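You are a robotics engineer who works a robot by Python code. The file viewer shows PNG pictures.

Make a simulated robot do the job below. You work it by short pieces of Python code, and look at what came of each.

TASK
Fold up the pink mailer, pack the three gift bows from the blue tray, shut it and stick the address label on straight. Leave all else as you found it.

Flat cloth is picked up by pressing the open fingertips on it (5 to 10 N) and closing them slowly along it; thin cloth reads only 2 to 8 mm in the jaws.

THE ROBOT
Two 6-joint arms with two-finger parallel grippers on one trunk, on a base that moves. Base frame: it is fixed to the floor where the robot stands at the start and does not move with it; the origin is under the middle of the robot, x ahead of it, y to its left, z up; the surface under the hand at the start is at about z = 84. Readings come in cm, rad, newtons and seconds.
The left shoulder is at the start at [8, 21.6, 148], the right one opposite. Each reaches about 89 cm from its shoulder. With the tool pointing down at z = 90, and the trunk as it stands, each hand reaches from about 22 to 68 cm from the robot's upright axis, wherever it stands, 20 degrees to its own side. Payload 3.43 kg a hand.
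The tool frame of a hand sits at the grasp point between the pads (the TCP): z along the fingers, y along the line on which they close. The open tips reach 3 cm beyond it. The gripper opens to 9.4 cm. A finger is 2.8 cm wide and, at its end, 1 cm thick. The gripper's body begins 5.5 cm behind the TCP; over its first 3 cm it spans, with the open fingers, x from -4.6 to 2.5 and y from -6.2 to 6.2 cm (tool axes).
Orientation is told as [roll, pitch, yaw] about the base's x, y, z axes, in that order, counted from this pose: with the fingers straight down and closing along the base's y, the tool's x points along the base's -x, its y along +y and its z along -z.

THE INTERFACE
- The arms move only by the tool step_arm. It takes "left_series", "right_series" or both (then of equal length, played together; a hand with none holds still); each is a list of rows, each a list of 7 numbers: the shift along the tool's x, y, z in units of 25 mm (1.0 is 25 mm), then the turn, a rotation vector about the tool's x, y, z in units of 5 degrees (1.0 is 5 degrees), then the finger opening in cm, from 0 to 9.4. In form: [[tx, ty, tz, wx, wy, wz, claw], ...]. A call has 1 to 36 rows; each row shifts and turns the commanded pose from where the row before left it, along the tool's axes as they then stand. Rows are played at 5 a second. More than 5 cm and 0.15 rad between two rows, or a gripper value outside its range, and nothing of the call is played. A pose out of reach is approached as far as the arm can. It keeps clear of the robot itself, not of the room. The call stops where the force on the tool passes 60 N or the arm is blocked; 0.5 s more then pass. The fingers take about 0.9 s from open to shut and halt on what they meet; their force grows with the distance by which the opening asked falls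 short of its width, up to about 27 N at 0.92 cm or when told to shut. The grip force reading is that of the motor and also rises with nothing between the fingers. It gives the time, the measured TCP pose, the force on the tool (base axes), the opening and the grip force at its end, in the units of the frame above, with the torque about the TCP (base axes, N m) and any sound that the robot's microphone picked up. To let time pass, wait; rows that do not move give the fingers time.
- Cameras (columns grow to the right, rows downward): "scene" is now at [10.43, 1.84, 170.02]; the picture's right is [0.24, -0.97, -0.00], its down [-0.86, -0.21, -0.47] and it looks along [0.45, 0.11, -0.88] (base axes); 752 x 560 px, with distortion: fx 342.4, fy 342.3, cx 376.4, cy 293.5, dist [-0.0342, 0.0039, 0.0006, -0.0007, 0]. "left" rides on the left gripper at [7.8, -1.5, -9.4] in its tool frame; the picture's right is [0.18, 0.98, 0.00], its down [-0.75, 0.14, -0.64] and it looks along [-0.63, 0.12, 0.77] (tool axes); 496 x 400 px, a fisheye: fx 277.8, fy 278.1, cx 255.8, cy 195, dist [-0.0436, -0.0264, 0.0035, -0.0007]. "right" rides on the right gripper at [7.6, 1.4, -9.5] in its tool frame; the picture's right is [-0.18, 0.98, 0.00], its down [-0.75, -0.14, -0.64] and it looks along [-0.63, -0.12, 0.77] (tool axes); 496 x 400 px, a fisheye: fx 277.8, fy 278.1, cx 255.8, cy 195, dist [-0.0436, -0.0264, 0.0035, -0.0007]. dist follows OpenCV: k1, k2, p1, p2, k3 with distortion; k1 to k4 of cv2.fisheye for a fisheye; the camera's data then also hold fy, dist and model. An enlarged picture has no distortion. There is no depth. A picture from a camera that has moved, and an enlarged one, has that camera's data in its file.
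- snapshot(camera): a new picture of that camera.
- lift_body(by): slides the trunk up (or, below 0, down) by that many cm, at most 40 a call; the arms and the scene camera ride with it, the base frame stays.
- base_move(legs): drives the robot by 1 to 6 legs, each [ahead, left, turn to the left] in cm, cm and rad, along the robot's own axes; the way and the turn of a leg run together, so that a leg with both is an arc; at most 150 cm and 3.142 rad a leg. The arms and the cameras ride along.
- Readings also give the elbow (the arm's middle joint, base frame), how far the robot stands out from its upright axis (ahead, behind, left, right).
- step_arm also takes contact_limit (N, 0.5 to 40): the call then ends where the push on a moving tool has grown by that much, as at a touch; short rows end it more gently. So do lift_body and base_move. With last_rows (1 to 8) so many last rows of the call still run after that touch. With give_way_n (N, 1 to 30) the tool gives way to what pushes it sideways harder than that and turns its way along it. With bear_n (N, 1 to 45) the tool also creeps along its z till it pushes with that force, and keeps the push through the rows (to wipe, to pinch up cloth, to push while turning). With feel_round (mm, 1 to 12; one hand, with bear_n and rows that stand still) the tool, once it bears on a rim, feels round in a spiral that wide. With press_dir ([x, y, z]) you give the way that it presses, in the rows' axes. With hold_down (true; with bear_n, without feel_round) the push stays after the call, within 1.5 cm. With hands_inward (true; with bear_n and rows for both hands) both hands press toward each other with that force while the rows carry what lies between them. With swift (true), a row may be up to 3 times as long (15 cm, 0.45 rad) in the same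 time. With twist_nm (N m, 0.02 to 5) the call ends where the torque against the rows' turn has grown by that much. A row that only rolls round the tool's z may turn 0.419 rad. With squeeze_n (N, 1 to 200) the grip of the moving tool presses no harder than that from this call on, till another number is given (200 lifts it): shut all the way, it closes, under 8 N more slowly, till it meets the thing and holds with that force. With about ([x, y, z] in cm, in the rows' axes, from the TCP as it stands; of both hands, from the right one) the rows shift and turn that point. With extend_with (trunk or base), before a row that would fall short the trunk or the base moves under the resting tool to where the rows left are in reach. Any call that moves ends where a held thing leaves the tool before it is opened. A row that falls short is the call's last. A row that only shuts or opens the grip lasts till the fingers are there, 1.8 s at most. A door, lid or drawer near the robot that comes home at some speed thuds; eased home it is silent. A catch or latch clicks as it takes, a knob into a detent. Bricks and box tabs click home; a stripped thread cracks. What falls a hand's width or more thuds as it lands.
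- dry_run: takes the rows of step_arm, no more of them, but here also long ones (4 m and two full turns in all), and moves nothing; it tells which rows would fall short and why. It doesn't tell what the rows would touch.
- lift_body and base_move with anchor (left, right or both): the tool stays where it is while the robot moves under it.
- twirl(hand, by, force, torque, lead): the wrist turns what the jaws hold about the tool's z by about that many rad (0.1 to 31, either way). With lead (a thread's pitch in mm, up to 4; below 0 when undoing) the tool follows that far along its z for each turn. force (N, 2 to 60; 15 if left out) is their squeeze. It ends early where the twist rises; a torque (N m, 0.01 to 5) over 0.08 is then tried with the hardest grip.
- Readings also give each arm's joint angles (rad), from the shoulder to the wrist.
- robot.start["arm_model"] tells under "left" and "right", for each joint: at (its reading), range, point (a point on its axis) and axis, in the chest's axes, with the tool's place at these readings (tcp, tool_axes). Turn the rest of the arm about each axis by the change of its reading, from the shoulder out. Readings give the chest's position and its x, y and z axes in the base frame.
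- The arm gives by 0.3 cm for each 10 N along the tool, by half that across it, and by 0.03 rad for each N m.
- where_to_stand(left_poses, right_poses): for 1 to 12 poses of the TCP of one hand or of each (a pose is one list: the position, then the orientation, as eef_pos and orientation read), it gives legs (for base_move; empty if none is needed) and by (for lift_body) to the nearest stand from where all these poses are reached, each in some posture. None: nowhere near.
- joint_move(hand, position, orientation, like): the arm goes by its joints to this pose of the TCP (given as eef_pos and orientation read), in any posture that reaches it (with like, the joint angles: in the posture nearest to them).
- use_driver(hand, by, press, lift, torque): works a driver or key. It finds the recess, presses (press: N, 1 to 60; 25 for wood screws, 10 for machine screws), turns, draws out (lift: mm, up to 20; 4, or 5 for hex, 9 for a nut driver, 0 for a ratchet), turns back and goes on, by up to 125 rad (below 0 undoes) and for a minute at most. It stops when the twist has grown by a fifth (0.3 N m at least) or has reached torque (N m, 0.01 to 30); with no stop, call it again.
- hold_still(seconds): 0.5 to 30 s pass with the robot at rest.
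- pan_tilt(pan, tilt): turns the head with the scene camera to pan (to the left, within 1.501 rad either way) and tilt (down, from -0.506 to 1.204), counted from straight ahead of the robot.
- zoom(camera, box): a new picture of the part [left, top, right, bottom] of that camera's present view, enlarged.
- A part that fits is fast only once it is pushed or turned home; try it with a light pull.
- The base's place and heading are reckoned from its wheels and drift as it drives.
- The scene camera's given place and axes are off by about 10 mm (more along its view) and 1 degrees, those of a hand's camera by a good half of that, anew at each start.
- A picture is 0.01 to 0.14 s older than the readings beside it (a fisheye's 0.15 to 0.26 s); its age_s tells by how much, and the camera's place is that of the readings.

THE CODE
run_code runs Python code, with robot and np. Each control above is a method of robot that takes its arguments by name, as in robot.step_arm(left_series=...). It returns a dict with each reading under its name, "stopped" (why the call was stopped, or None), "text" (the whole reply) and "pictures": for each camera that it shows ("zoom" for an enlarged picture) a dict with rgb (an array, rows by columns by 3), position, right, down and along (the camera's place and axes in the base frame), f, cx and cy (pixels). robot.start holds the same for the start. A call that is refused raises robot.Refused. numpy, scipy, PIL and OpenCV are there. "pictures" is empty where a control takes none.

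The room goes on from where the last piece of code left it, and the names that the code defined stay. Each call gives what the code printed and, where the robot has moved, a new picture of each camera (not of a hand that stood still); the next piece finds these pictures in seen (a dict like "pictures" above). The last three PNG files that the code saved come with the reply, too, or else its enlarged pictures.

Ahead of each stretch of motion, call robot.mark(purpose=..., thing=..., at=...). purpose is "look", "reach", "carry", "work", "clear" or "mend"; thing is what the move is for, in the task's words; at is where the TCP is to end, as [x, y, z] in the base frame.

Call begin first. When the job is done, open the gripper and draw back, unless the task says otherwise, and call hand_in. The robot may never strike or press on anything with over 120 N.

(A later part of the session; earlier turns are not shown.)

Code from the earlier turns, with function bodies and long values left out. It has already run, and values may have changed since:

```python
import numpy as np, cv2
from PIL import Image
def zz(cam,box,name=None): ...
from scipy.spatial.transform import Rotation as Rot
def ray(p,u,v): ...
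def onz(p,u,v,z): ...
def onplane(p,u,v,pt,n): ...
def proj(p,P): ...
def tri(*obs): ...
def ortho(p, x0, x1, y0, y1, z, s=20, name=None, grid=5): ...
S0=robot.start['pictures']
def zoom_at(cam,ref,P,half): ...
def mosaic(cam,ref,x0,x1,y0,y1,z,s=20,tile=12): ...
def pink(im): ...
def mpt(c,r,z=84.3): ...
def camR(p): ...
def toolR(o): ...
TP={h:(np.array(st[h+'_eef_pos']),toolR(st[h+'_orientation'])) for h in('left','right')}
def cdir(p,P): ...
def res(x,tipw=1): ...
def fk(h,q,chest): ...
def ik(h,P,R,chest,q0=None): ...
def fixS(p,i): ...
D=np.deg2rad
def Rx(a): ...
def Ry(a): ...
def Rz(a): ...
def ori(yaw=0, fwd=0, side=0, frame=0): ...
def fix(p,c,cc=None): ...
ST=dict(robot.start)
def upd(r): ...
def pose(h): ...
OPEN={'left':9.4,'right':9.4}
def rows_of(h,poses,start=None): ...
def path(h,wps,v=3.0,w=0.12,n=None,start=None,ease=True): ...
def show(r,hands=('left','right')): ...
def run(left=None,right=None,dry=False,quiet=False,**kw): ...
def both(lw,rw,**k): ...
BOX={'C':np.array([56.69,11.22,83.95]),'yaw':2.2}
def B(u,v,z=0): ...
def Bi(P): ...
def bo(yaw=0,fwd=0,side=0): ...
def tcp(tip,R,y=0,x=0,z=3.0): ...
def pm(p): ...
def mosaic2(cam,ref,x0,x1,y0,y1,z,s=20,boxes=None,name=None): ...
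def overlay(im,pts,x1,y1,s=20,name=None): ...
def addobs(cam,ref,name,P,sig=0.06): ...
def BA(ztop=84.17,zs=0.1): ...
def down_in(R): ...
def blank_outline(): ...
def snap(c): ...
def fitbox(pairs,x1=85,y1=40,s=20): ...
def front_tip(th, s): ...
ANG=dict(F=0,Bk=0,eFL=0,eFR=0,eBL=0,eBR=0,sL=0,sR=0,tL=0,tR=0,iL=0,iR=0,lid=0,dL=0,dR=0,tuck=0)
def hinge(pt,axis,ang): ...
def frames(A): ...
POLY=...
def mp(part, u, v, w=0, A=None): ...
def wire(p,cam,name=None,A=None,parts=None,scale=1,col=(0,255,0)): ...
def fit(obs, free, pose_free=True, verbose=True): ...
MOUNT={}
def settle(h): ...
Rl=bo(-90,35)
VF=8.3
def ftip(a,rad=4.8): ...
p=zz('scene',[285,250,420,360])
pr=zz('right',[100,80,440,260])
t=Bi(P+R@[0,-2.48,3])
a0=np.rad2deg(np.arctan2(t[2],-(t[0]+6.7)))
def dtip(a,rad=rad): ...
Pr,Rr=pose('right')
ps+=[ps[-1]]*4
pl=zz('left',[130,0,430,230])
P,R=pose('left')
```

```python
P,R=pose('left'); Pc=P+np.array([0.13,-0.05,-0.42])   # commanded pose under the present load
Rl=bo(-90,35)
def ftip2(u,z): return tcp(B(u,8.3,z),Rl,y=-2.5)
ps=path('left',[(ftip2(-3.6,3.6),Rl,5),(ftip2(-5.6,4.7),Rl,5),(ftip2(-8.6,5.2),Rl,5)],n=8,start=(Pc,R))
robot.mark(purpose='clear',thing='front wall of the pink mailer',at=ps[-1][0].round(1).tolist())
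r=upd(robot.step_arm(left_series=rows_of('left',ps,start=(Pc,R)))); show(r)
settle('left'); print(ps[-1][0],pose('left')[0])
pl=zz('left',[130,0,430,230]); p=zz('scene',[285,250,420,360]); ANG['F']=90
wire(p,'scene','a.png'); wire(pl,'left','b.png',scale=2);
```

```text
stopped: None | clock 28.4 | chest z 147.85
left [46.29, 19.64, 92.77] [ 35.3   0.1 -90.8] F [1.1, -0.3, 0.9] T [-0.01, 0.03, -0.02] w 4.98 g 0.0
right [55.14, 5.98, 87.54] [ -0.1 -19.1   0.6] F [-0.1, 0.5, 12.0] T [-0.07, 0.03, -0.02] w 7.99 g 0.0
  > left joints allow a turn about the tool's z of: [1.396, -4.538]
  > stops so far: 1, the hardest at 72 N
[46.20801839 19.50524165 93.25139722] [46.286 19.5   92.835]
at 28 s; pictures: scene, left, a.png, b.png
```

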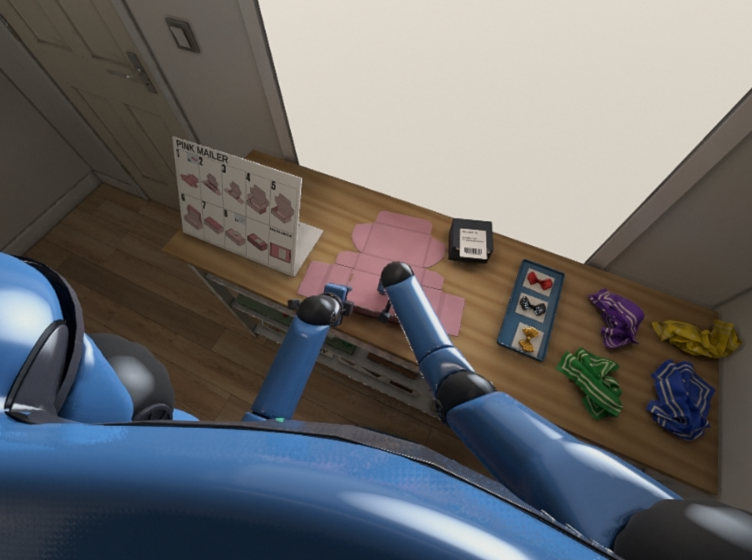

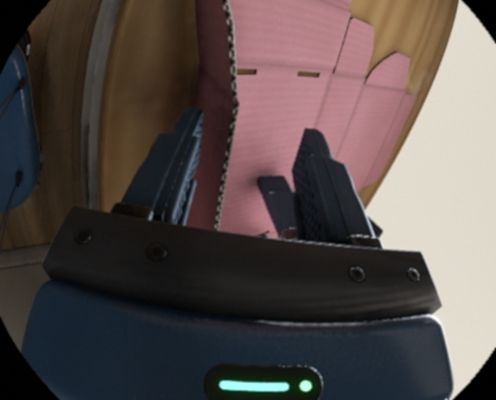

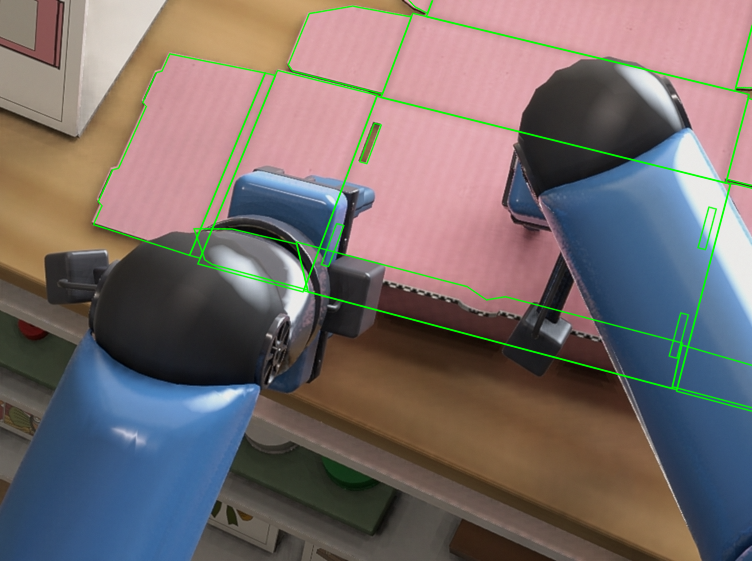

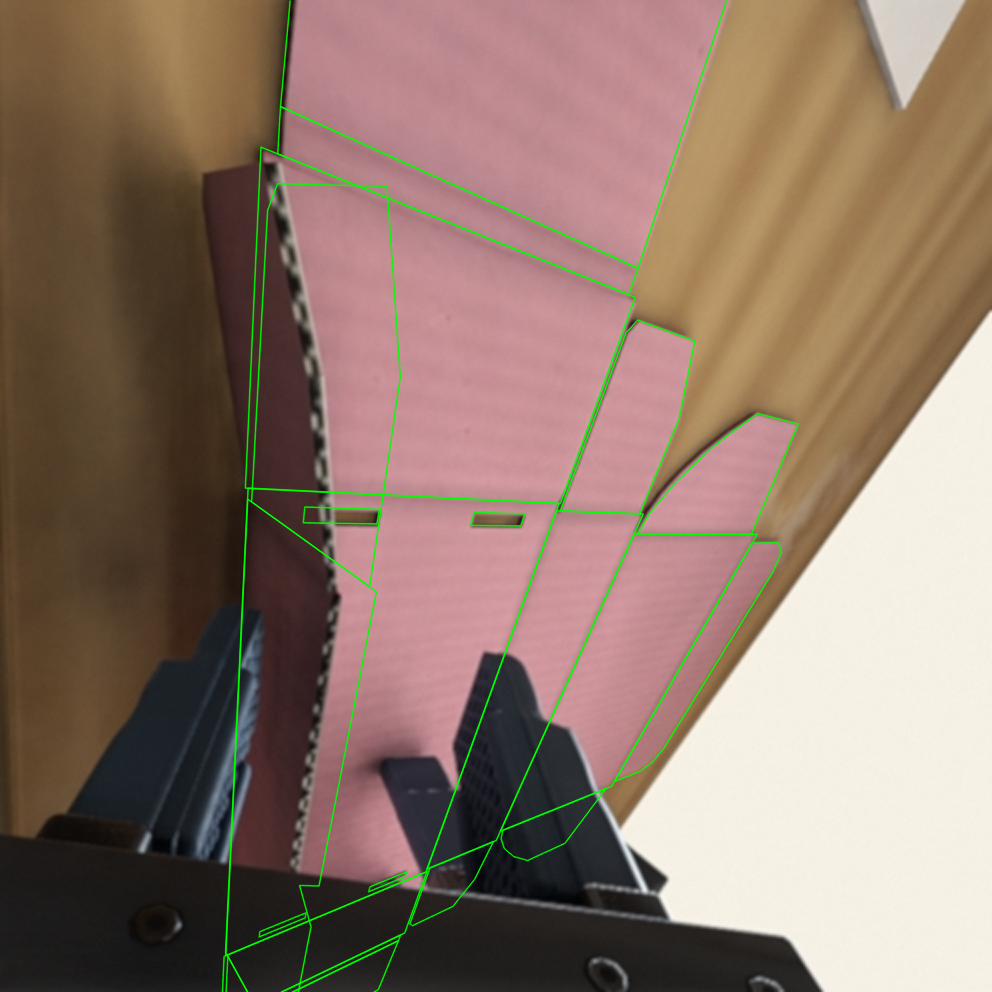

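```python
fit([(p,'scene','iL',6.05,23.9,169,53),(p,'scene','iL',-6.08,23.9,93,223),(p,'scene','Bk',13,10.58,410,15),(p,'scene','Bk',13,-10.58,746,94),(p,'scene','F',-12.98,1.05,462,299),
     (pl,'left','base',3.5,10.2,498/2,520/2),(pl,'left','F',-12.98,10.58,340/2,596/2),(pl,'left','eFL',-11.22,16.7,277/2,162/2),(pl,'left','eFL',-12.48,14.3,324/2,372/2)],['F','eFL'])
# gripper outline check
GB={'body':([-2.5,-6.2,-8.5],[2.5,6.2,-5.5]),'body2':([-2.7,-5,-13],[2.7,5,-8.5]),'grey':([-6,-2,-12],[-2.5,2,-7]),'cam':([6.2,-3,-11.5],[9.5,0,-8])}
def drawgb(im,q,h,scale=1):
    P,R=pose(h)
    for k,(a,b) in GB.items():
        c=np.array([[ (a,b)[i][0],(a,b)[j][1]*(1 if h=='left' else -1),(a,b)[l][2]] for i in(0,1) for j in(0,1) for l in(0,1)])
        uv=proj(q,P+c@R.T)*scale
        for i in range(8):
            for j in(1,2,4):
                if not i&j: cv2.line(im,tuple(uv[i].astype(int).tolist()),tuple(uv[i|j].astype(int).tolist()),(255,255,0),1,cv2.LINE_AA)
pg=zz('scene',[290,270,370,335]); im=pg['rgb'].copy(); Image.fromarray(im).save('a.png'); drawgb(im,fix(pg,'scene'),'left'); Image.fromarray(im).save('b.png')
```

```text
C [54.32 11.05 84.16] yaw -1.04 {'F': 82.8, 'eFL': -12.2} res [0.09 0.11 0.16 0.14 0.05 0.08 0.1  0.05 0.08]
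at 28 s; pictures: a.png, b.png
```

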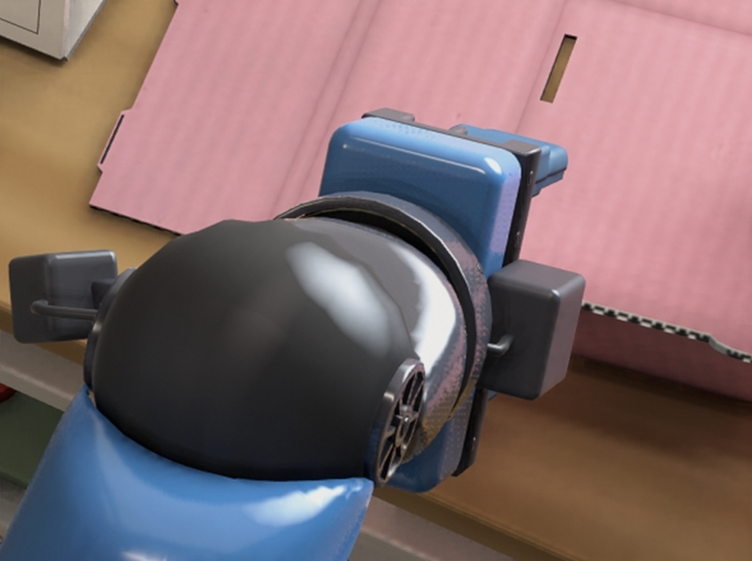

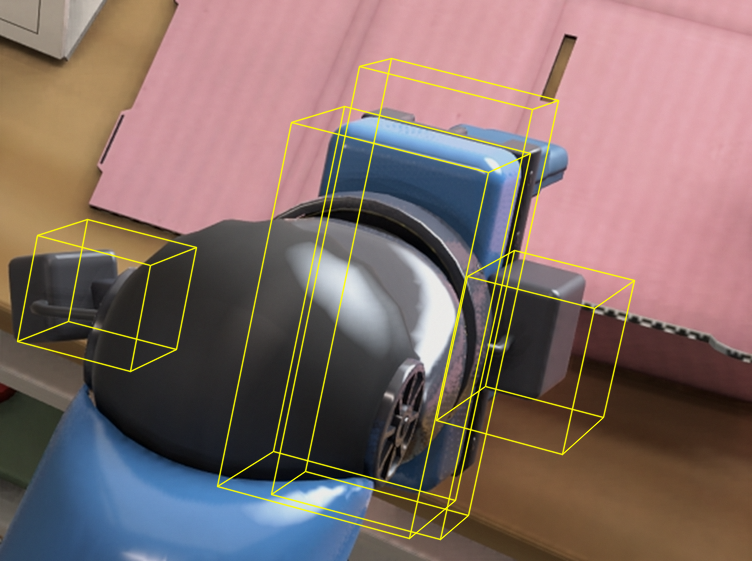

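```python
from matplotlib.path import Path as MPath
```

```text
Traceback (most recent call last):
  File "code29", line 2, in <module>
    from matplotlib.path import Path as MPath
ModuleNotFoundError: No module named 'matplotlib'
at 28 s; pictures: none, as the robot has not moved
```

```python
def gboxes(h,o):
    s=-1 if h=='left' else 1; w=o/2
    return {'tip+':([-1.35,w,0.7],[1.35,w+0.9,3]),'tip-':([-1.35,-w-0.9,0.7],[1.35,-w,3]),'fin+':([-1.4,w,-5.5],[1.4,w+1.7,0.7]),'fin-':([-1.4,-w-1.7,-5.5],[1.4,-w,0.7]),
    'body':([-2.5,-max(4.9,w+1.5),-8.5],[2.5,max(4.9,w+1.5),-5.5]),'body2':([-2.6,-4.9,-12],[2.6,4.9,-8.5]),'grey':([-4.7,-1.8,-11.5],[-2.5,1.8,-6.5]),
    'cam':([6.3,s*1.45-1.5,-12],[10,s*1.45+1.5,-8.3]),'brk':([2.5,s*1.45-1.5,-12],[6.5,s*1.45+1.5,-8.5]),'wrist':([-3.8,-3.8,-25],[3.8,3.8,-12])}
SAMP={}
for k,pl_ in POLY.items():
    poly=np.array(pl_[0],np.float32); lo,hi=poly.min(0),poly.max(0)
    g=[(a,b) for a in np.arange(lo[0],hi[0],.5) for b in np.arange(lo[1],hi[1],.5) if cv2.pointPolygonTest(poly,(float(a),float(b)),False)>=0]
    e=np.concatenate([np.linspace(a,b,int(np.linalg.norm(b-a)/.3)+2) for a,b in zip(poly,np.roll(poly,-1,0))])
    q=np.concatenate([np.array(g).reshape(-1,2),e]); SAMP[k]=np.c_[q,np.zeros(len(q)),np.ones(len(q))]
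def boxpts(lo,hi,st=1.0):
    ax=[np.linspace(a,b,max(2,int((b-a)/st)+1)) for a,b in zip(lo,hi)]; G=np.stack(np.meshgrid(*ax,indexing='ij'),-1).reshape(-1,3)
    return G[((np.abs(G-lo)<1e-6)|(np.abs(G-hi)<1e-6)).any(1)]
ENV={'card':boxpts(np.array([-.3,0,0]),np.array([2.5,45,28]))@Rz(-10).T+[54.1,38.0,84],'disp':boxpts(np.array([72,-18,84]),np.array([85,-5.3,93.5]))}
def gpts(h,P,R,o): return np.concatenate([boxpts(np.array(a,float),np.array(b,float)) for a,b in gboxes(h,o).values()])@R.T+P
def clear(h,P,R,o,A=None,skip=(),other=None):
    T=frames(A or ANG); Rb=Rz(BOX['yaw']); W={k:(SAMP[k]@T[k].T)[:,:3]@Rb.T+BOX['C'] for k in SAMP}; W.update(ENV)
    if other is not None: W['other']=other
    out=[]
    for g,(a,b) in gboxes(h,o).items():
        a=np.array(a);b=np.array(b)
        for k,w in W.items():
            if (g[:3],k) in skip or (g,k) in skip or k in skip: continue
            q=(w-P)@R; d=np.maximum(a-q,q-b); sd=np.linalg.norm(np.maximum(d,0),axis=1)+np.minimum(d.max(1),0); out.append((round(float(sd.min()),2),g,k))
        if 'table' not in skip and (g[:3],'table') not in skip:
            c=np.array([[(a,b)[i][0],(a,b)[j][1],(a,b)[l][2]] for i in(0,1) for j in(0,1) for l in(0,1)])@R.T+P
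            c=c[c[:,0]>37+0.178*c[:,1]]
            if len(c): out.append((round(float(c[:,2].min()-84),2),g,'table'))
    return sorted(out)
def check(h,ps,As=None,skip=(),oth=True,lim=1.0,oposes=None):
    o='right' if h=='left' else 'left'; op=gpts(o,*pose(o),OPEN[o]) if oth else None
    for i,(P,R,w) in enumerate(ps):
        if oposes is not None: op=gpts(o,*oposes[min(i,len(oposes)-1)])
        c=[x for x in clear(h,P,R,w,None if As is None else {**ANG,**As[i]},skip,op) if x[0]<lim]
        if c: print(i,c[:4])
    print('checked',len(ps))
UE=10.2
Re=bo(0,0,-2.2)
Pe=tcp(B(UE,17.5,0.9),Re,y=4.5)
P,R=pose('left')
ps=path('left',[(P+[1.0,0.3,3.0],bo(-80,30),6),(Pe+[0,0,6],Re,9)],v=3.0)
check('left',ps); run(left=ps,dry=True); print(Pe,len(ps))
```

```text
1 [(0.88, 'tip-', 'F')]
5 [(0.89, 'tip-', 'F')]
checked 18
every row is in reach
[64.75882543 23.98309379 88.23053389] 18
at 28 s; pictures: scene
```

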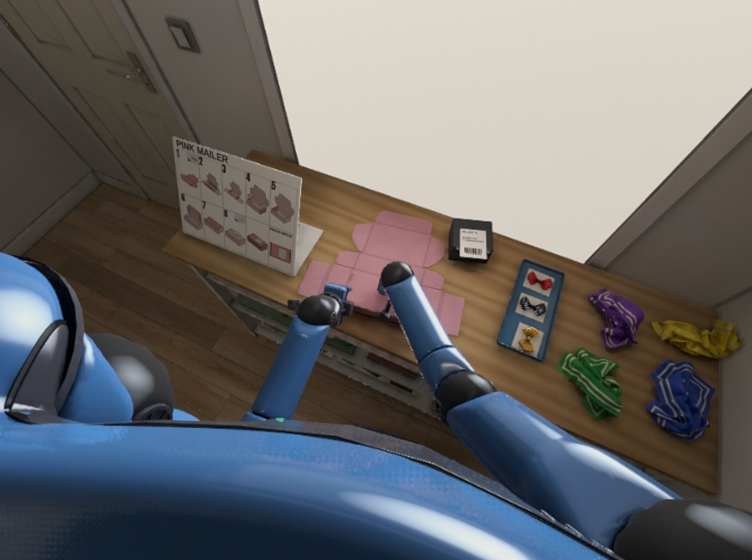

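```python
robot.mark(purpose='reach',thing='back ear of the pink mailer',at=Pe.round(1).tolist())
ps=path('left',[(P+[0.8,0.3,3.3],bo(-80,30),6),(Pe+[0,0,6.3],Re,9)],v=2.6,w=0.11)
r=run(left=ps)
r=upd(robot.lift_body(by=-6,anchor='right')); show(r)
settle('left'); print(pose('left')[0],Pe)
pl=zz('left',[230,40,430,240]); wire(pl,'left','b.png',scale=2);
```

```text
stopped: None | clock 33.1 | chest z 147.85
left [64.75, 24.12, 94.31] [-1.9  0.6 -0.9] F [-0.6, 0.2, -0.2] T [-0.02, -0.02, 0.0] w 8.92 g 0.0
right [55.14, 5.98, 87.54] [ -0.1 -19.1   0.6] F [-0.3, -0.8, 11.4] T [-0.04, 0.05, -0.05] w 7.99 g 0.0
  > left joints allow a turn about the tool's z of: [2.793, -2.967]
  > stops so far: 1, the hardest at 72 N
stopped: None | clock 34.6 | chest z 142.25
left [64.87, 24.09, 88.49] [-1.9  0.6 -0.9] F [-0.9, 0.7, 0.5] T [-0.02, 0.0, -0.01] w 8.92 g 0.1
right [55.04, 5.89, 87.6] [ -0.1 -19.1   0.7] F [-1.8, 1.0, 10.8] T [-0.05, 0.14, 0.02] w 7.99 g 0.1
  > stops so far: 1, the hardest at 72 N
[64.856 24.086 88.485] [64.75882543 23.98309379 88.23053389]
at 35 s; pictures: scene, left, b.png
```

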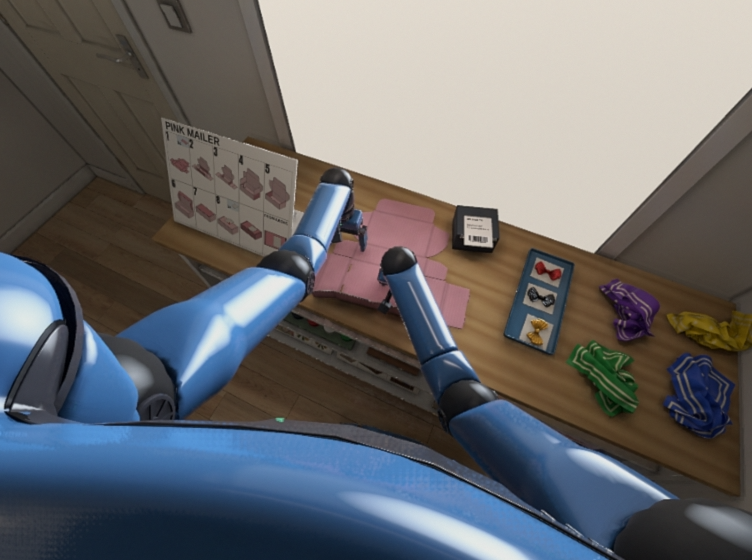

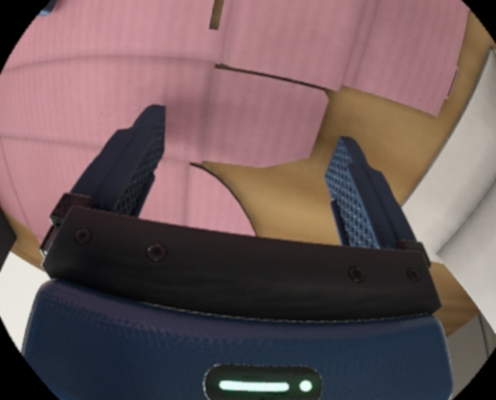

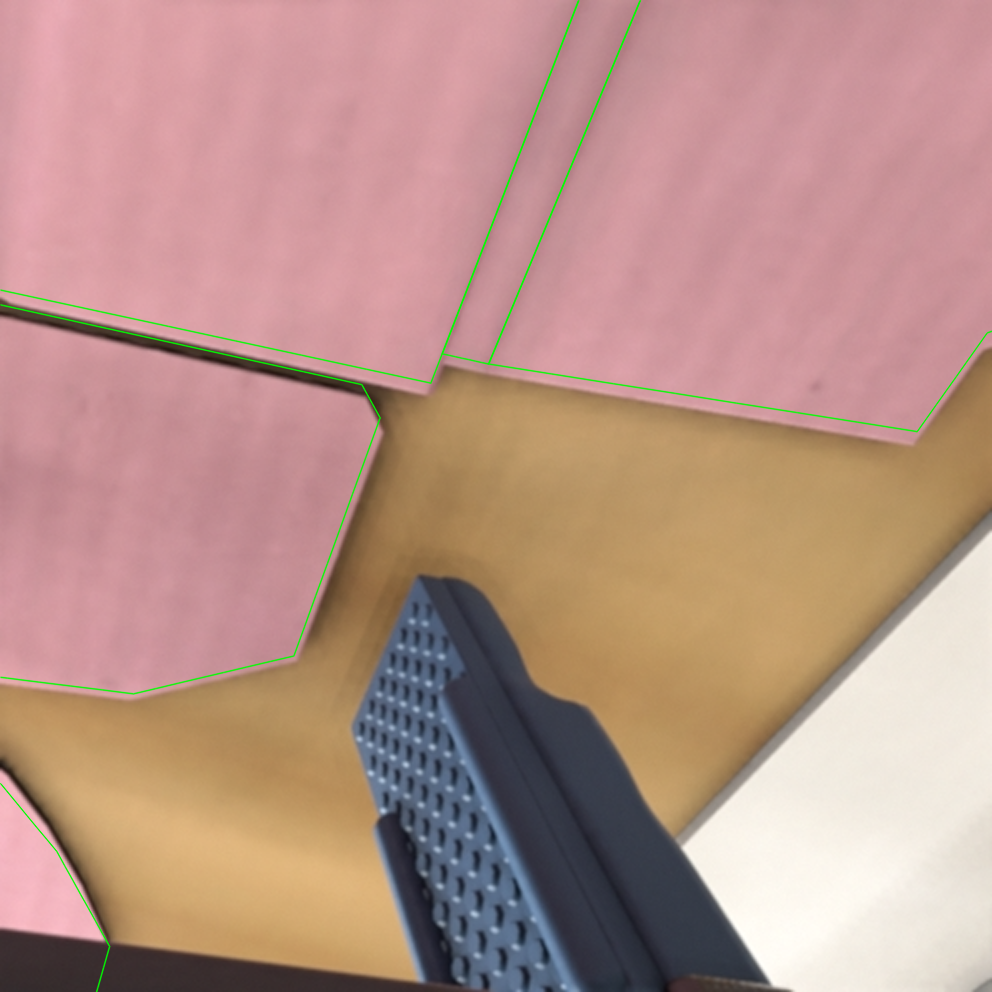

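```python
BOX['C']=BOX['C']+[0.12,0.03,0]
Re=bo(0,0,-2.3)
Pt=tcp(B(UE,17.15,0.35),Re,y=4.46)
Pr,Rr=pose('right')
robot.mark(purpose='reach',thing='back ear of the pink mailer',at=(Pt+[0,0,-.45]).round(1).tolist())
r=run(left=path('left',[(Pt,Re,9)],n=3),right=path('right',[(Pr+[0,0,-0.33],Rr,8)],n=3),quiet=True)
settle('left'); P,R=pose('left')
r=run(left=[(P+(Pt+[0,0,-0.9]-P)*k/9,Re,9) for k in range(1,10)],contact_limit=3)
settle('left'); P,R=pose('left'); print('outer tip',Bi(P+R@[0,4.46,3]).round(2),'inner tip',Bi(P+R@[0,-4.46,3]).round(2))
pl=zz('left',[270,70,390,190]); wire(pl,'left','b.png',scale=2);
```

```text
stopped: stopped in row 5 (left hand): the force on the tool changed by as much as was asked; the commanded pose now lies on the row's line, as far along as the tool got | clock 37.2 | chest z 142.04
left [64.96, 23.71, 87.26] [-1.9  0.1 -0.9] F [0.0, -0.4, 2.5] T [0.12, -0.02, 0.04] w 8.92 g 0.0
right [55.14, 6.04, 87.47] [ -0.1 -19.1   0.7] F [-0.3, 0.3, 2.9] T [0.0, 0.03, 0.02] w 7.99 g 0.0
  > left joints allow a turn about the tool's z of: [2.793, -2.967]
  > stops so far: 1, the hardest at 72 N
  > stopped in row 5 (left hand): the force on the tool changed by as much as was asked; the commanded pose now lies on the row's line, as far along as the tool got
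outer tip [10.19 17.29 -0.07] inner tip [10.21  8.38  0.22]
at 37 s; pictures: scene, left, b.png
```

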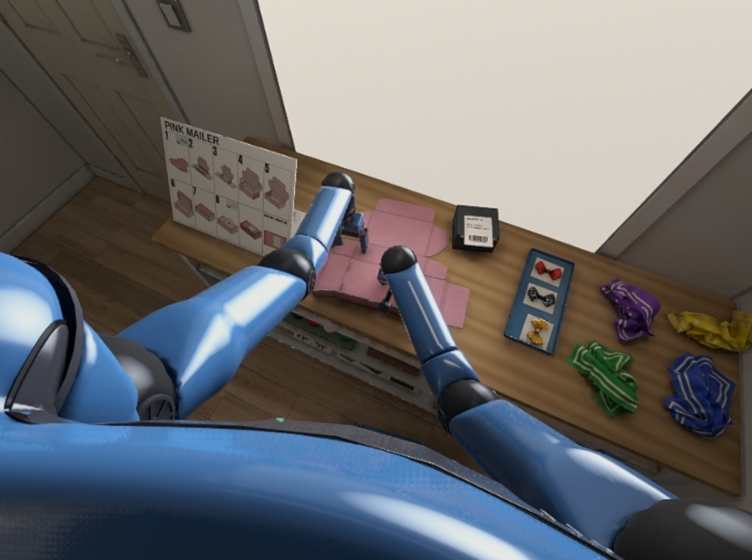

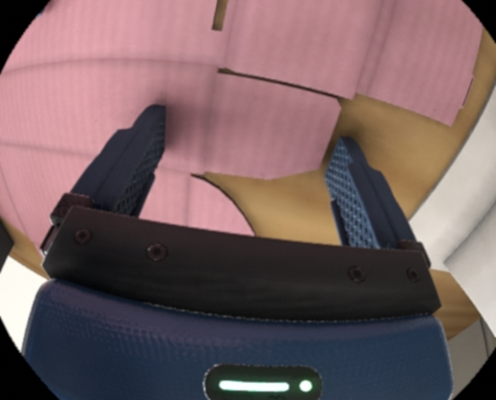

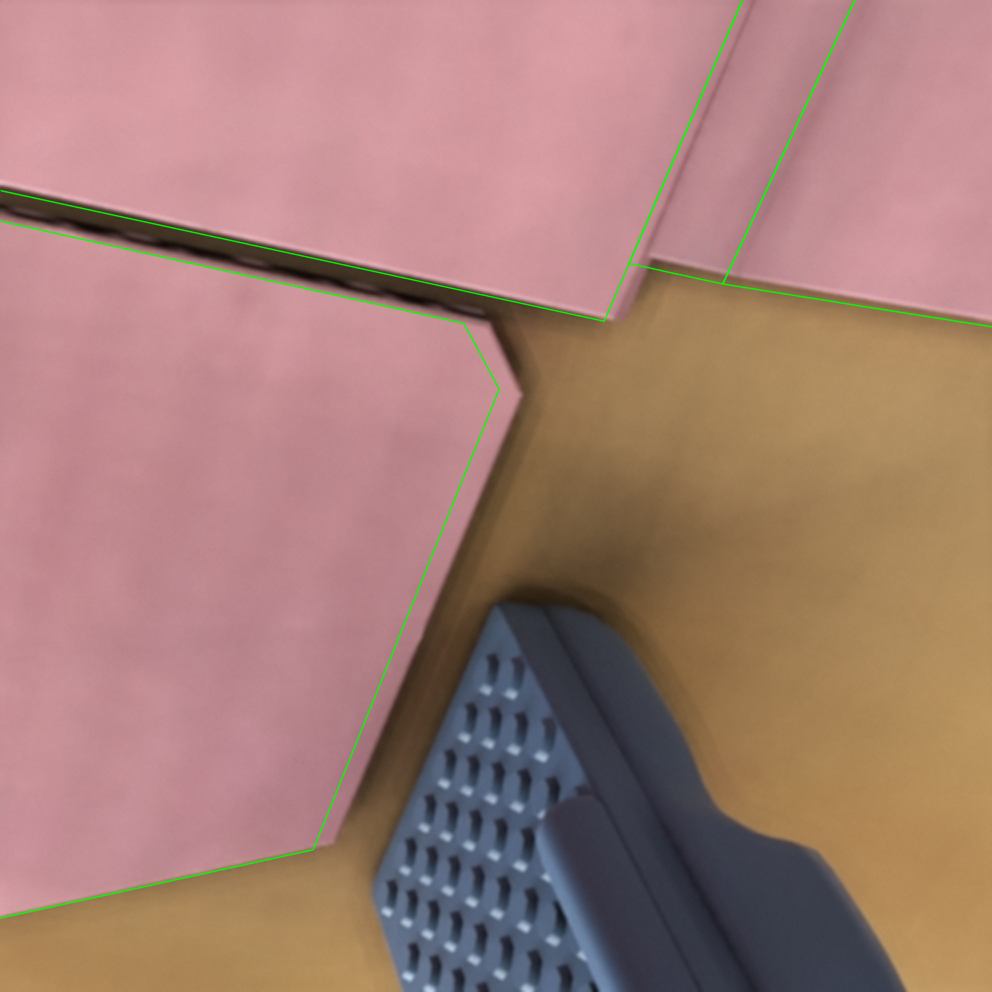

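```python
BOX['C']=BOX['C']+[-0.03,0.1,0]
settle('right'); Pr,Rr=pose('right'); P,R=pose('left')
robot.mark(purpose='work',thing='back ear of the pink mailer',at=(P+[0,-.68,0]).round(1).tolist())
vv=Rz(BOX['yaw'])@np.array([0,1.,0])
L=[(P-vv*d,R,9) for d in(0,0,0.15,0.35,0.55,0.68,0.68,0.68,0.68)]
r=run(left=L,right=[(Pr+[0,0,-z],Rr,8) for z in(.25,.5,.6)])
settle('left'); P,R=pose('left'); print('outer tip',Bi(P+R@[0,ST['left_width']/2,3]).round(2))
pl=zz('left',[270,70,390,190]); wire(pl,'left','b.png',scale=2);
```

```text
stopped: None | clock 39.1 | chest z 142.03
left [64.79, 23.14, 87.16] [-1.9  0.1 -1. ] F [-1.8, 4.2, 0.7] T [0.14, 0.0, 0.0] w 9.04 g 1.7
right [55.14, 6.05, 87.44] [ -0.1 -19.1   0.7] F [-2.1, -4.1, 15.4] T [-0.05, 0.16, 0.03] w 7.99 g 0.0
  > left joints allow a turn about the tool's z of: [2.793, -2.967]
  > right joints allow a turn about the tool's z of: [2.269, -3.491]
  > stops so far: 1, the hardest at 72 N
outer tip [10.17 16.72  0.06]
at 39 s; pictures: scene, left, b.png
```

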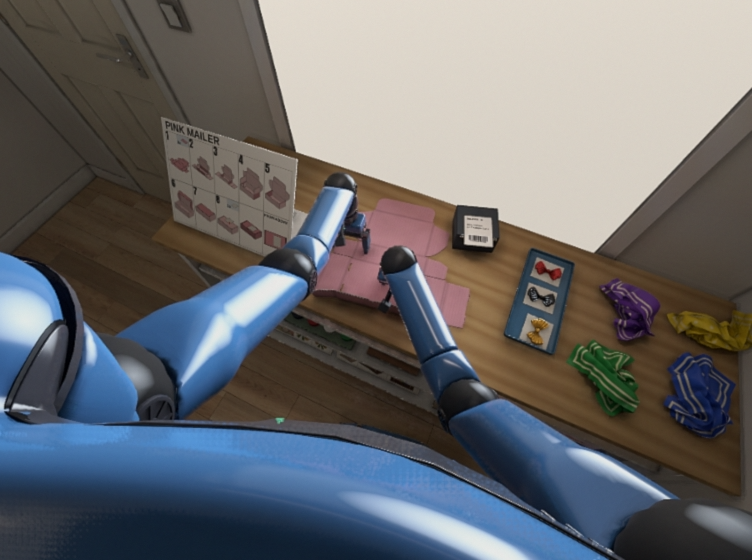

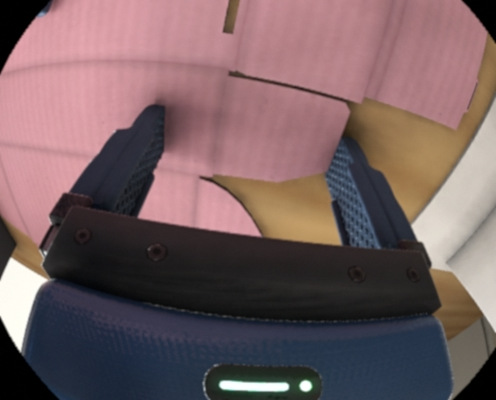

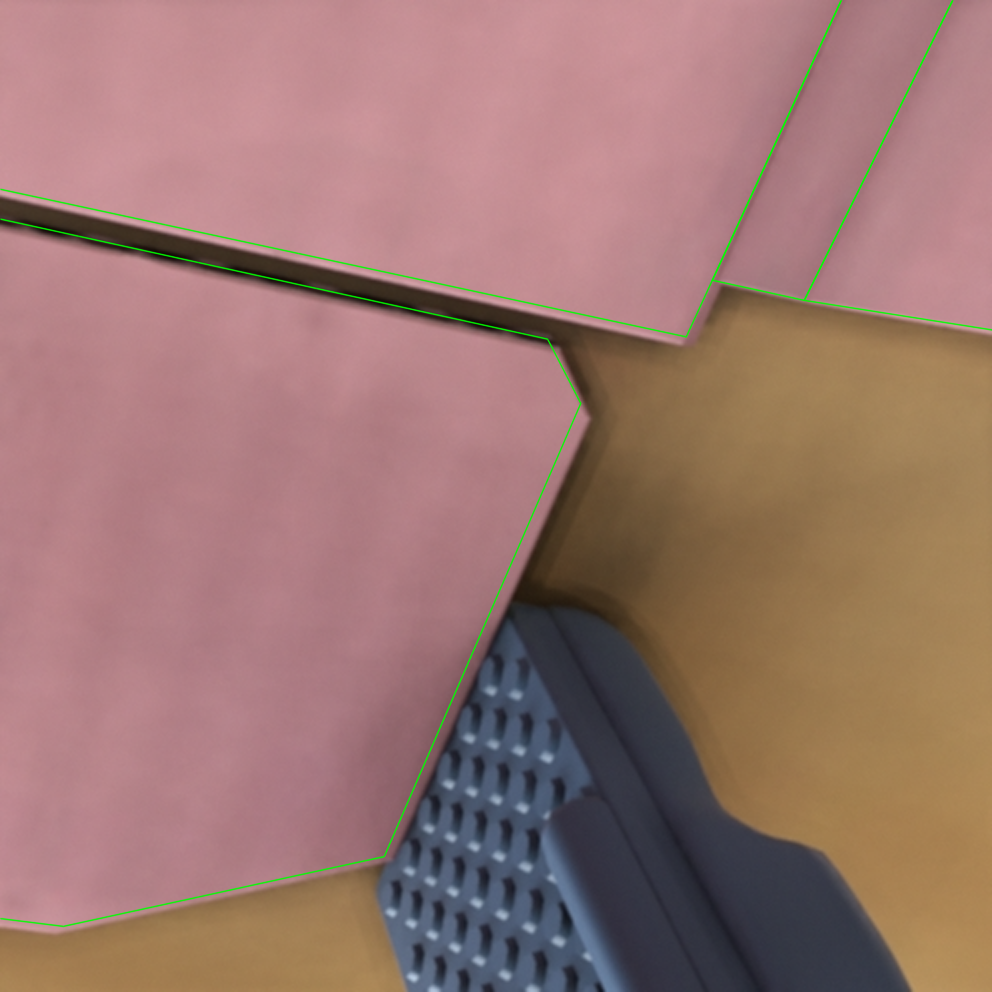

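```python
P,R=pose('left'); Rb=Rz(BOX['yaw'])
def rel(du,dv,dz): return P+Rb@np.array([du,dv,dz])
L=[]
for th,e in((2.5,0),(6,.02),(11,.04),(17,.05),(24,.05),(31,.05),(38,.05),(45,.05),(51,.06),(56,.1)):
    L.append((rel(0,-6.12*(1-np.cos(D(th)))-e,6.12*np.sin(D(th))),R,9))
for dv,dz in((-3.35,5.0),(-3.85,4.7),(-4.3,4.3),(-4.6,3.9),(-4.75,3.7)): L.append((rel(0,dv,dz),R,9))
check('left',L,skip=(('tip','table'),('tip','eBL'),('tip','Bk')))
robot.mark(purpose='work',thing='back ear of the pink mailer',at=L[-1][0].round(1).tolist())
r=run(left=L,contact_limit=14)
settle('left'); P,R=pose('left'); print('outer tip',Bi(P+R@[0,ST['left_width']/2,3]).round(2))
ANG['eBL']=77
pl=zz('left',[200,20,420,240]); wire(pl,'left','b.png',scale=2);
```

```text
checked 15
stopped: stopped in row 13 (left hand): the force on the tool changed by as much as was asked; the commanded pose now lies on the row's line, as far along as the tool got | clock 42.9 | chest z 142.05
left [64.94, 19.85, 92.52] [-1.7  0.1 -0.7] F [0.2, 0.0, 0.4] T [0.02, 0.02, 0.02] w 8.95 g 0.0
right [55.48, 5.99, 87.56] [  0.1 -19.4   0.5] F [2.6, 1.1, 3.7] T [0.01, -0.02, 0.0] w 7.98 g 0.1
  > left joints allow a turn about the tool's z of: [2.967, -2.967]
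  > stops so far: 1, the hardest at 72 N
  > stopped in row 13 (left hand): the force on the tool changed by as much as was asked; the commanded pose now lies on the row's line, as far along as the tool got
outer tip [10.47 13.17  5.34]
at 43 s; pictures: scene, right, left, b.png
```

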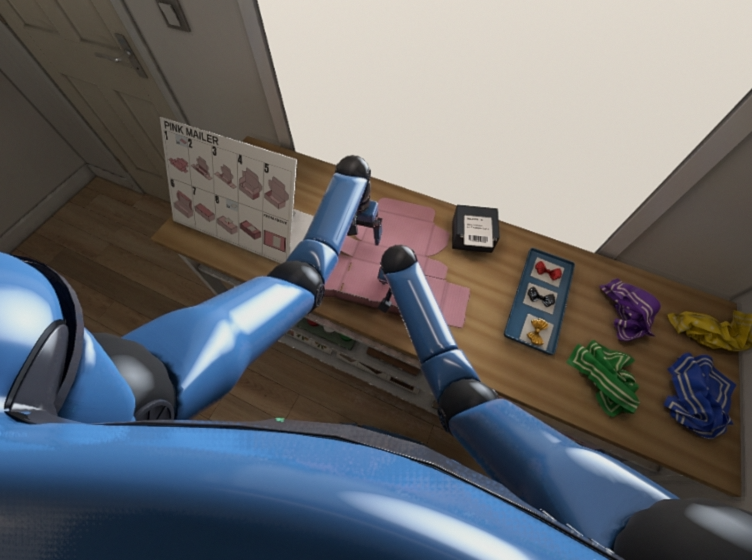

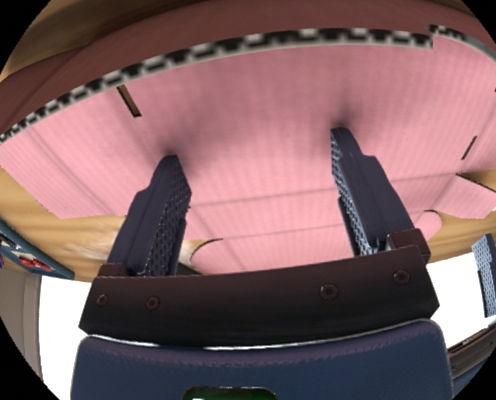

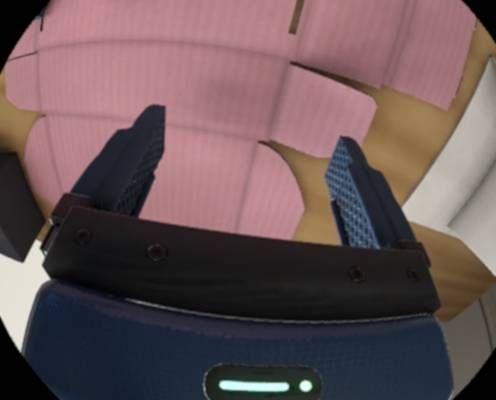

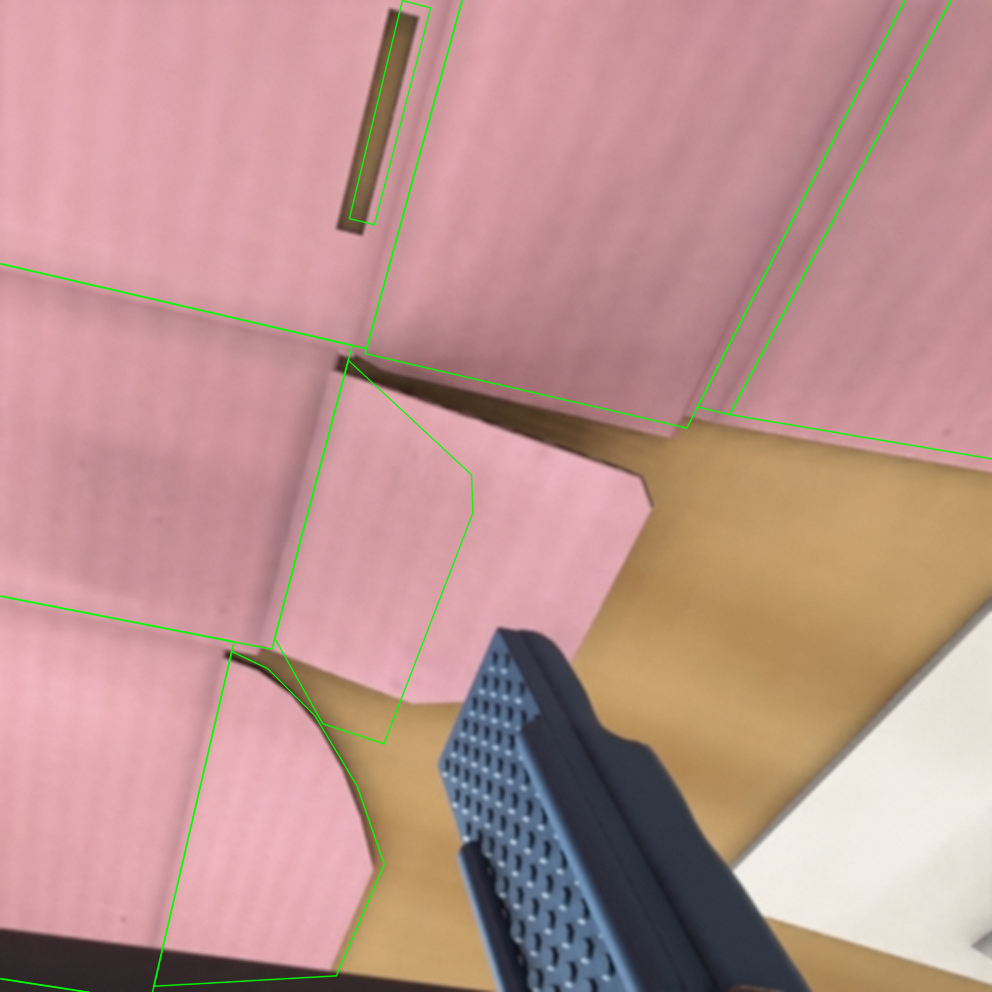

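```python
p=zz('scene',[310,190,480,340]); 
ANG['eBL']=27
fit([(pl,'left','base',3.5+1.37,10.2,349/2,232/2),(pl,'left','sL',6.78,17.2,671/2,437/2),(pl,'left','dL',18.7,15.1,375/2,870/2),(pl,'left','eBL',7.35,16.7,653/2,507/2),(pl,'left','eBL',12.48,14.3,411/2,703/2),(pl,'left','Bk',13,10.58,259/2,654/2)],['eBL'])
wire(p,'scene','a.png'); wire(pl,'left','b.png',scale=2);
```

```text
C [54.56 11.03 84.16] yaw -1.26 {'eBL': 29.7} res [0.01 0.01 0.07 0.08 0.08 0.04]
at 43 s; pictures: a.png, b.png
```

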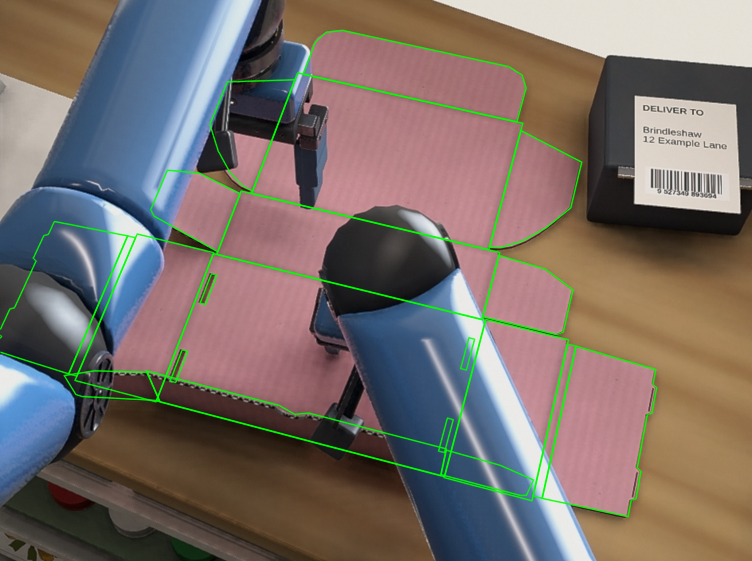

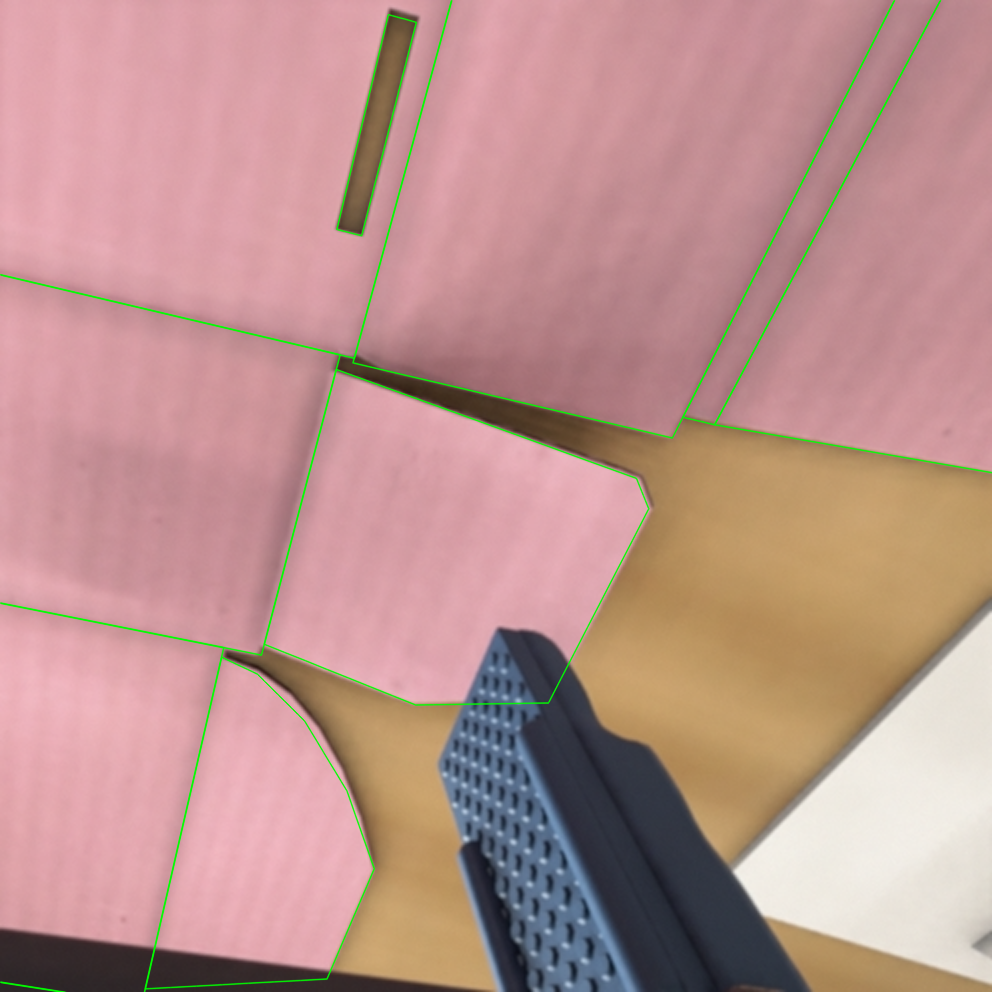

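```python
settle('left'); settle('right'); Pr,Rr=pose('right')
Re=bo(0,0,0)
def otip(v,z,o,u=10.2): return (tcp(B(u,v,z),Re,y=o/2),Re,o)
L=path('left',[otip(16.7,4.6,6.5),otip(16.9,2.4,5.5),otip(16.4,1.0,5.5)],n=7)
As=[{'eBL':29.7}]*len(L)
check('left',L,As,lim=0.4)
robot.mark(purpose='mend',thing='back ear of the pink mailer',at=L[-1][0].round(1).tolist())
r=run(left=L,right=[(Pr+[0,0,-z],Rr,8) for z in(.25,.5,.65)])
settle('left')
L=[otip(15.95,1.0,5.5)]
for th,o in((36,5.5),(43,5.5),(50,5.5),(57,5.2),(64,4.6),(71,4.0),(77,3.4),(82,2.8)): L.append(otip(10.58+6.12*np.cos(D(th))+0.05,6.12*np.sin(D(th))-2.05-0.3*max(0,th-64)/18,o))
L+=[otip(11.1,3.2,2.2),otip(10.95,2.7,1.8),otip(10.9,2.6,1.8)]
robot.mark(purpose='work',thing='back ear of the pink mailer',at=L[-1][0].round(1).tolist())
r=run(left=L,contact_limit=20)
settle('left'); P,R=pose('left'); print('outer tip',Bi(P+R@[0,ST['left_width']/2,3]).round(2))
ANG['eBL']=87
pl=zz('left',[170,20,390,240]); wire(pl,'left','b.png',scale=2);
```

```text
checked 7
stopped: None | clock 45.9 | chest z 142.08
left [64.83, 24.56, 87.89] [-0.5  0.  -1.5] F [0.7, 0.2, -0.2] T [-0.04, 0.03, 0.03] w 5.46 g 0.1
right [55.45, 5.99, 87.54] [ -0.1 -19.5   0.6] F [-2.8, -2.4, 16.7] T [-0.07, 0.13, -0.01] w 7.99 g 0.0
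  > left joints allow a turn about the tool's z of: [2.793, -2.967]
  > right joints allow a turn about the tool's z of: [2.269, -3.491]
  > stops so far: 1, the hardest at 72 N
stopped: stopped in row 12 (left hand): the force on the tool changed by as much as was asked; the commanded pose now lies on the row's line, as far along as the tool got | clock 49.3 | chest z 142.08
left [65.29, 20.99, 90.73] [ 0.4  0.2 -1.3] F [-0.8, 1.4, 5.5] T [0.07, 0.03, 0.0] w 1.84 g 0.6
right [55.75, 6.01, 87.51] [ -0.1 -19.8   0.5] F [-0.8, 0.4, 5.1] T [-0.01, 0.04, -0.01] w 7.99 g 0.0
  > left joints allow a turn about the tool's z of: [2.967, -2.967]
  > stops so far: 1, the hardest at 72 N
  > stopped in row 12 (left hand): the force on the tool changed by as much as was asked; the commanded pose now lies on the row's line, as far along as the tool got
outer tip [10.52 10.93  3.71]
at 49 s; pictures: scene, left, b.png
```

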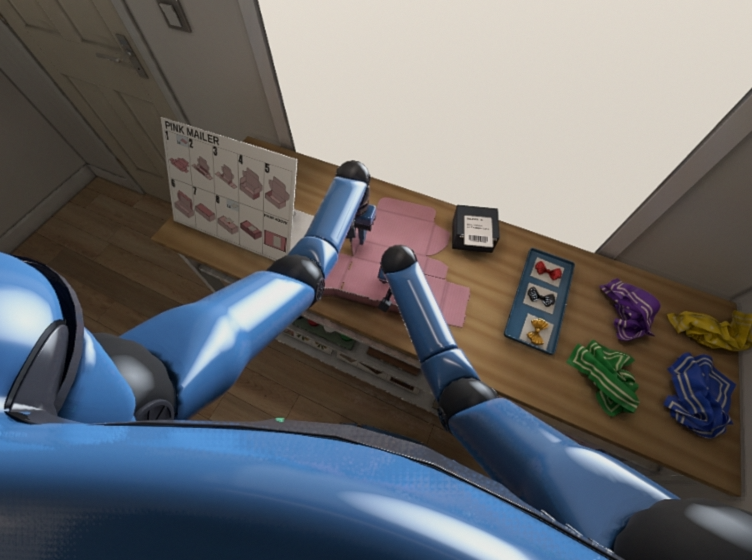

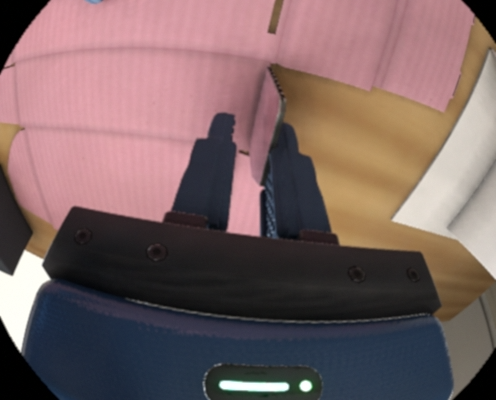

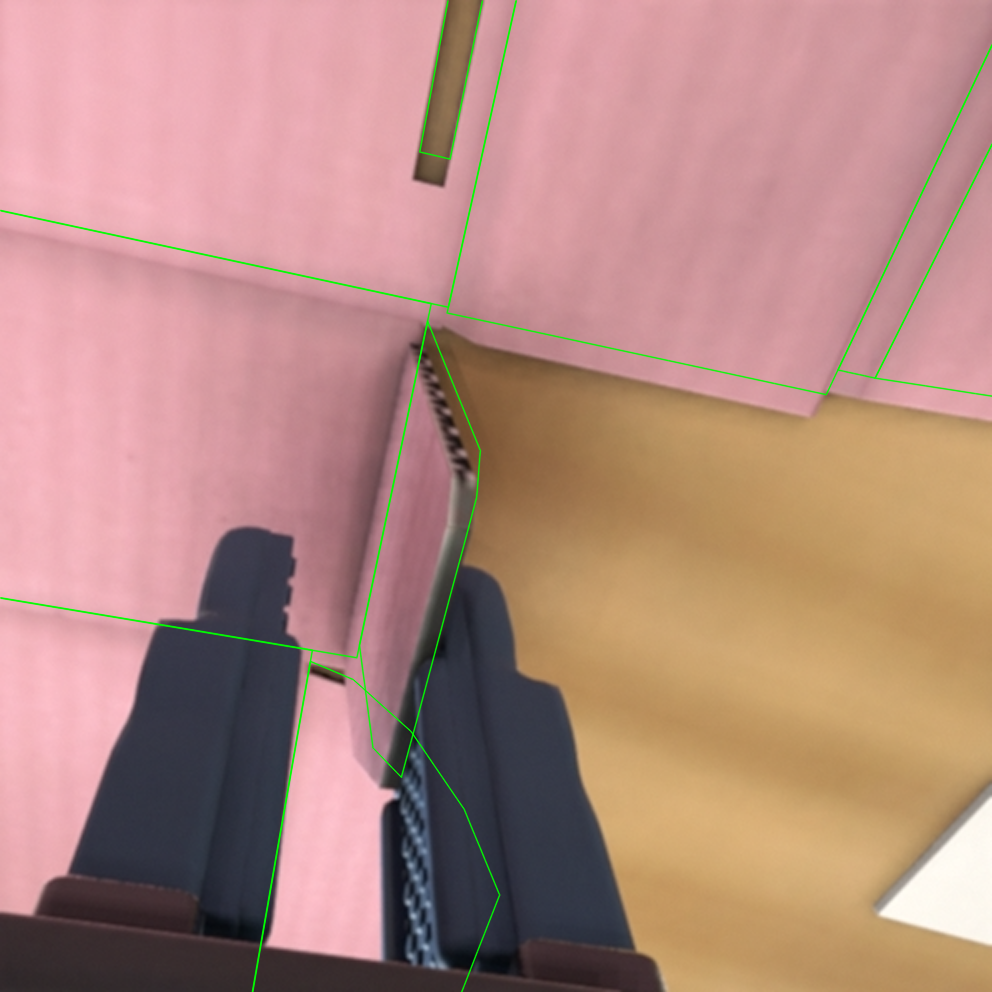

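```python
fit([(pl,'left','base',3.5+1.37,10.2,429/2,183/2),(pl,'left','sL',6.78,17.2,812/2,416/2),(pl,'left','eBL',7.35,16.7,450/2,527/2),(pl,'left','dL',13.25,9.7,308/2,674/2)],['eBL'])
p=zz('scene',[310,190,480,340]); wire(p,'scene','a.png')
P,R=pose('left'); print(Bi(P))
def raise_path(piv,zt,lean=20,th1=90,n=14,v=10.62,o=0):
    # piv: (u,z) of the pinch on the ear; zt: its tool z
    r_=np.hypot(piv[0]-6.7,piv[1]); a0=np.arctan2(piv[1],piv[0]-6.7); out=[];As=[]
    for th in np.linspace(0,th1,n+1)[1:]:
        a=a0+D(th); Rk=bo(0,lean*min(1,th/80)); out.append((tcp(B(6.7+r_*np.cos(a),v,r_*np.sin(a)),Rk,z=zt),Rk,o)); As.append({'Bk':th,'eBL':90})
    return out,As
t=Bi(P+R@[0,0,3]); print('tip',t)
L,As=raise_path((t[0],4.95),3-1.15,o=0.2)
check('left',L,As,skip=('eBL',),lim=1.5); print(clear('right',*pose('right'),8,{**ANG,'Bk':92})[:8])
```

```text
C [54.91 11.02 84.16] yaw -1.27 {'eBL': 88.8} res [0.02 0.04 0.03 0.04]
[10.16943569  9.98719906  6.703     ]
tip [10.16484865 10.00990935  3.70308947]
checked 14
[(0.08, 'tip-', 'base'), (0.14, 'tip+', 'base'), (0.23, 'tip+', 'table'), (0.23, 'tip-', 'table'), (0.95, 'tip-', 'sR'), (2.21, 'fin+', 'base'), (2.23, 'fin-', 'base'), (2.23, 'fin-', 'sR')]
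at 49 s; pictures: a.png
```

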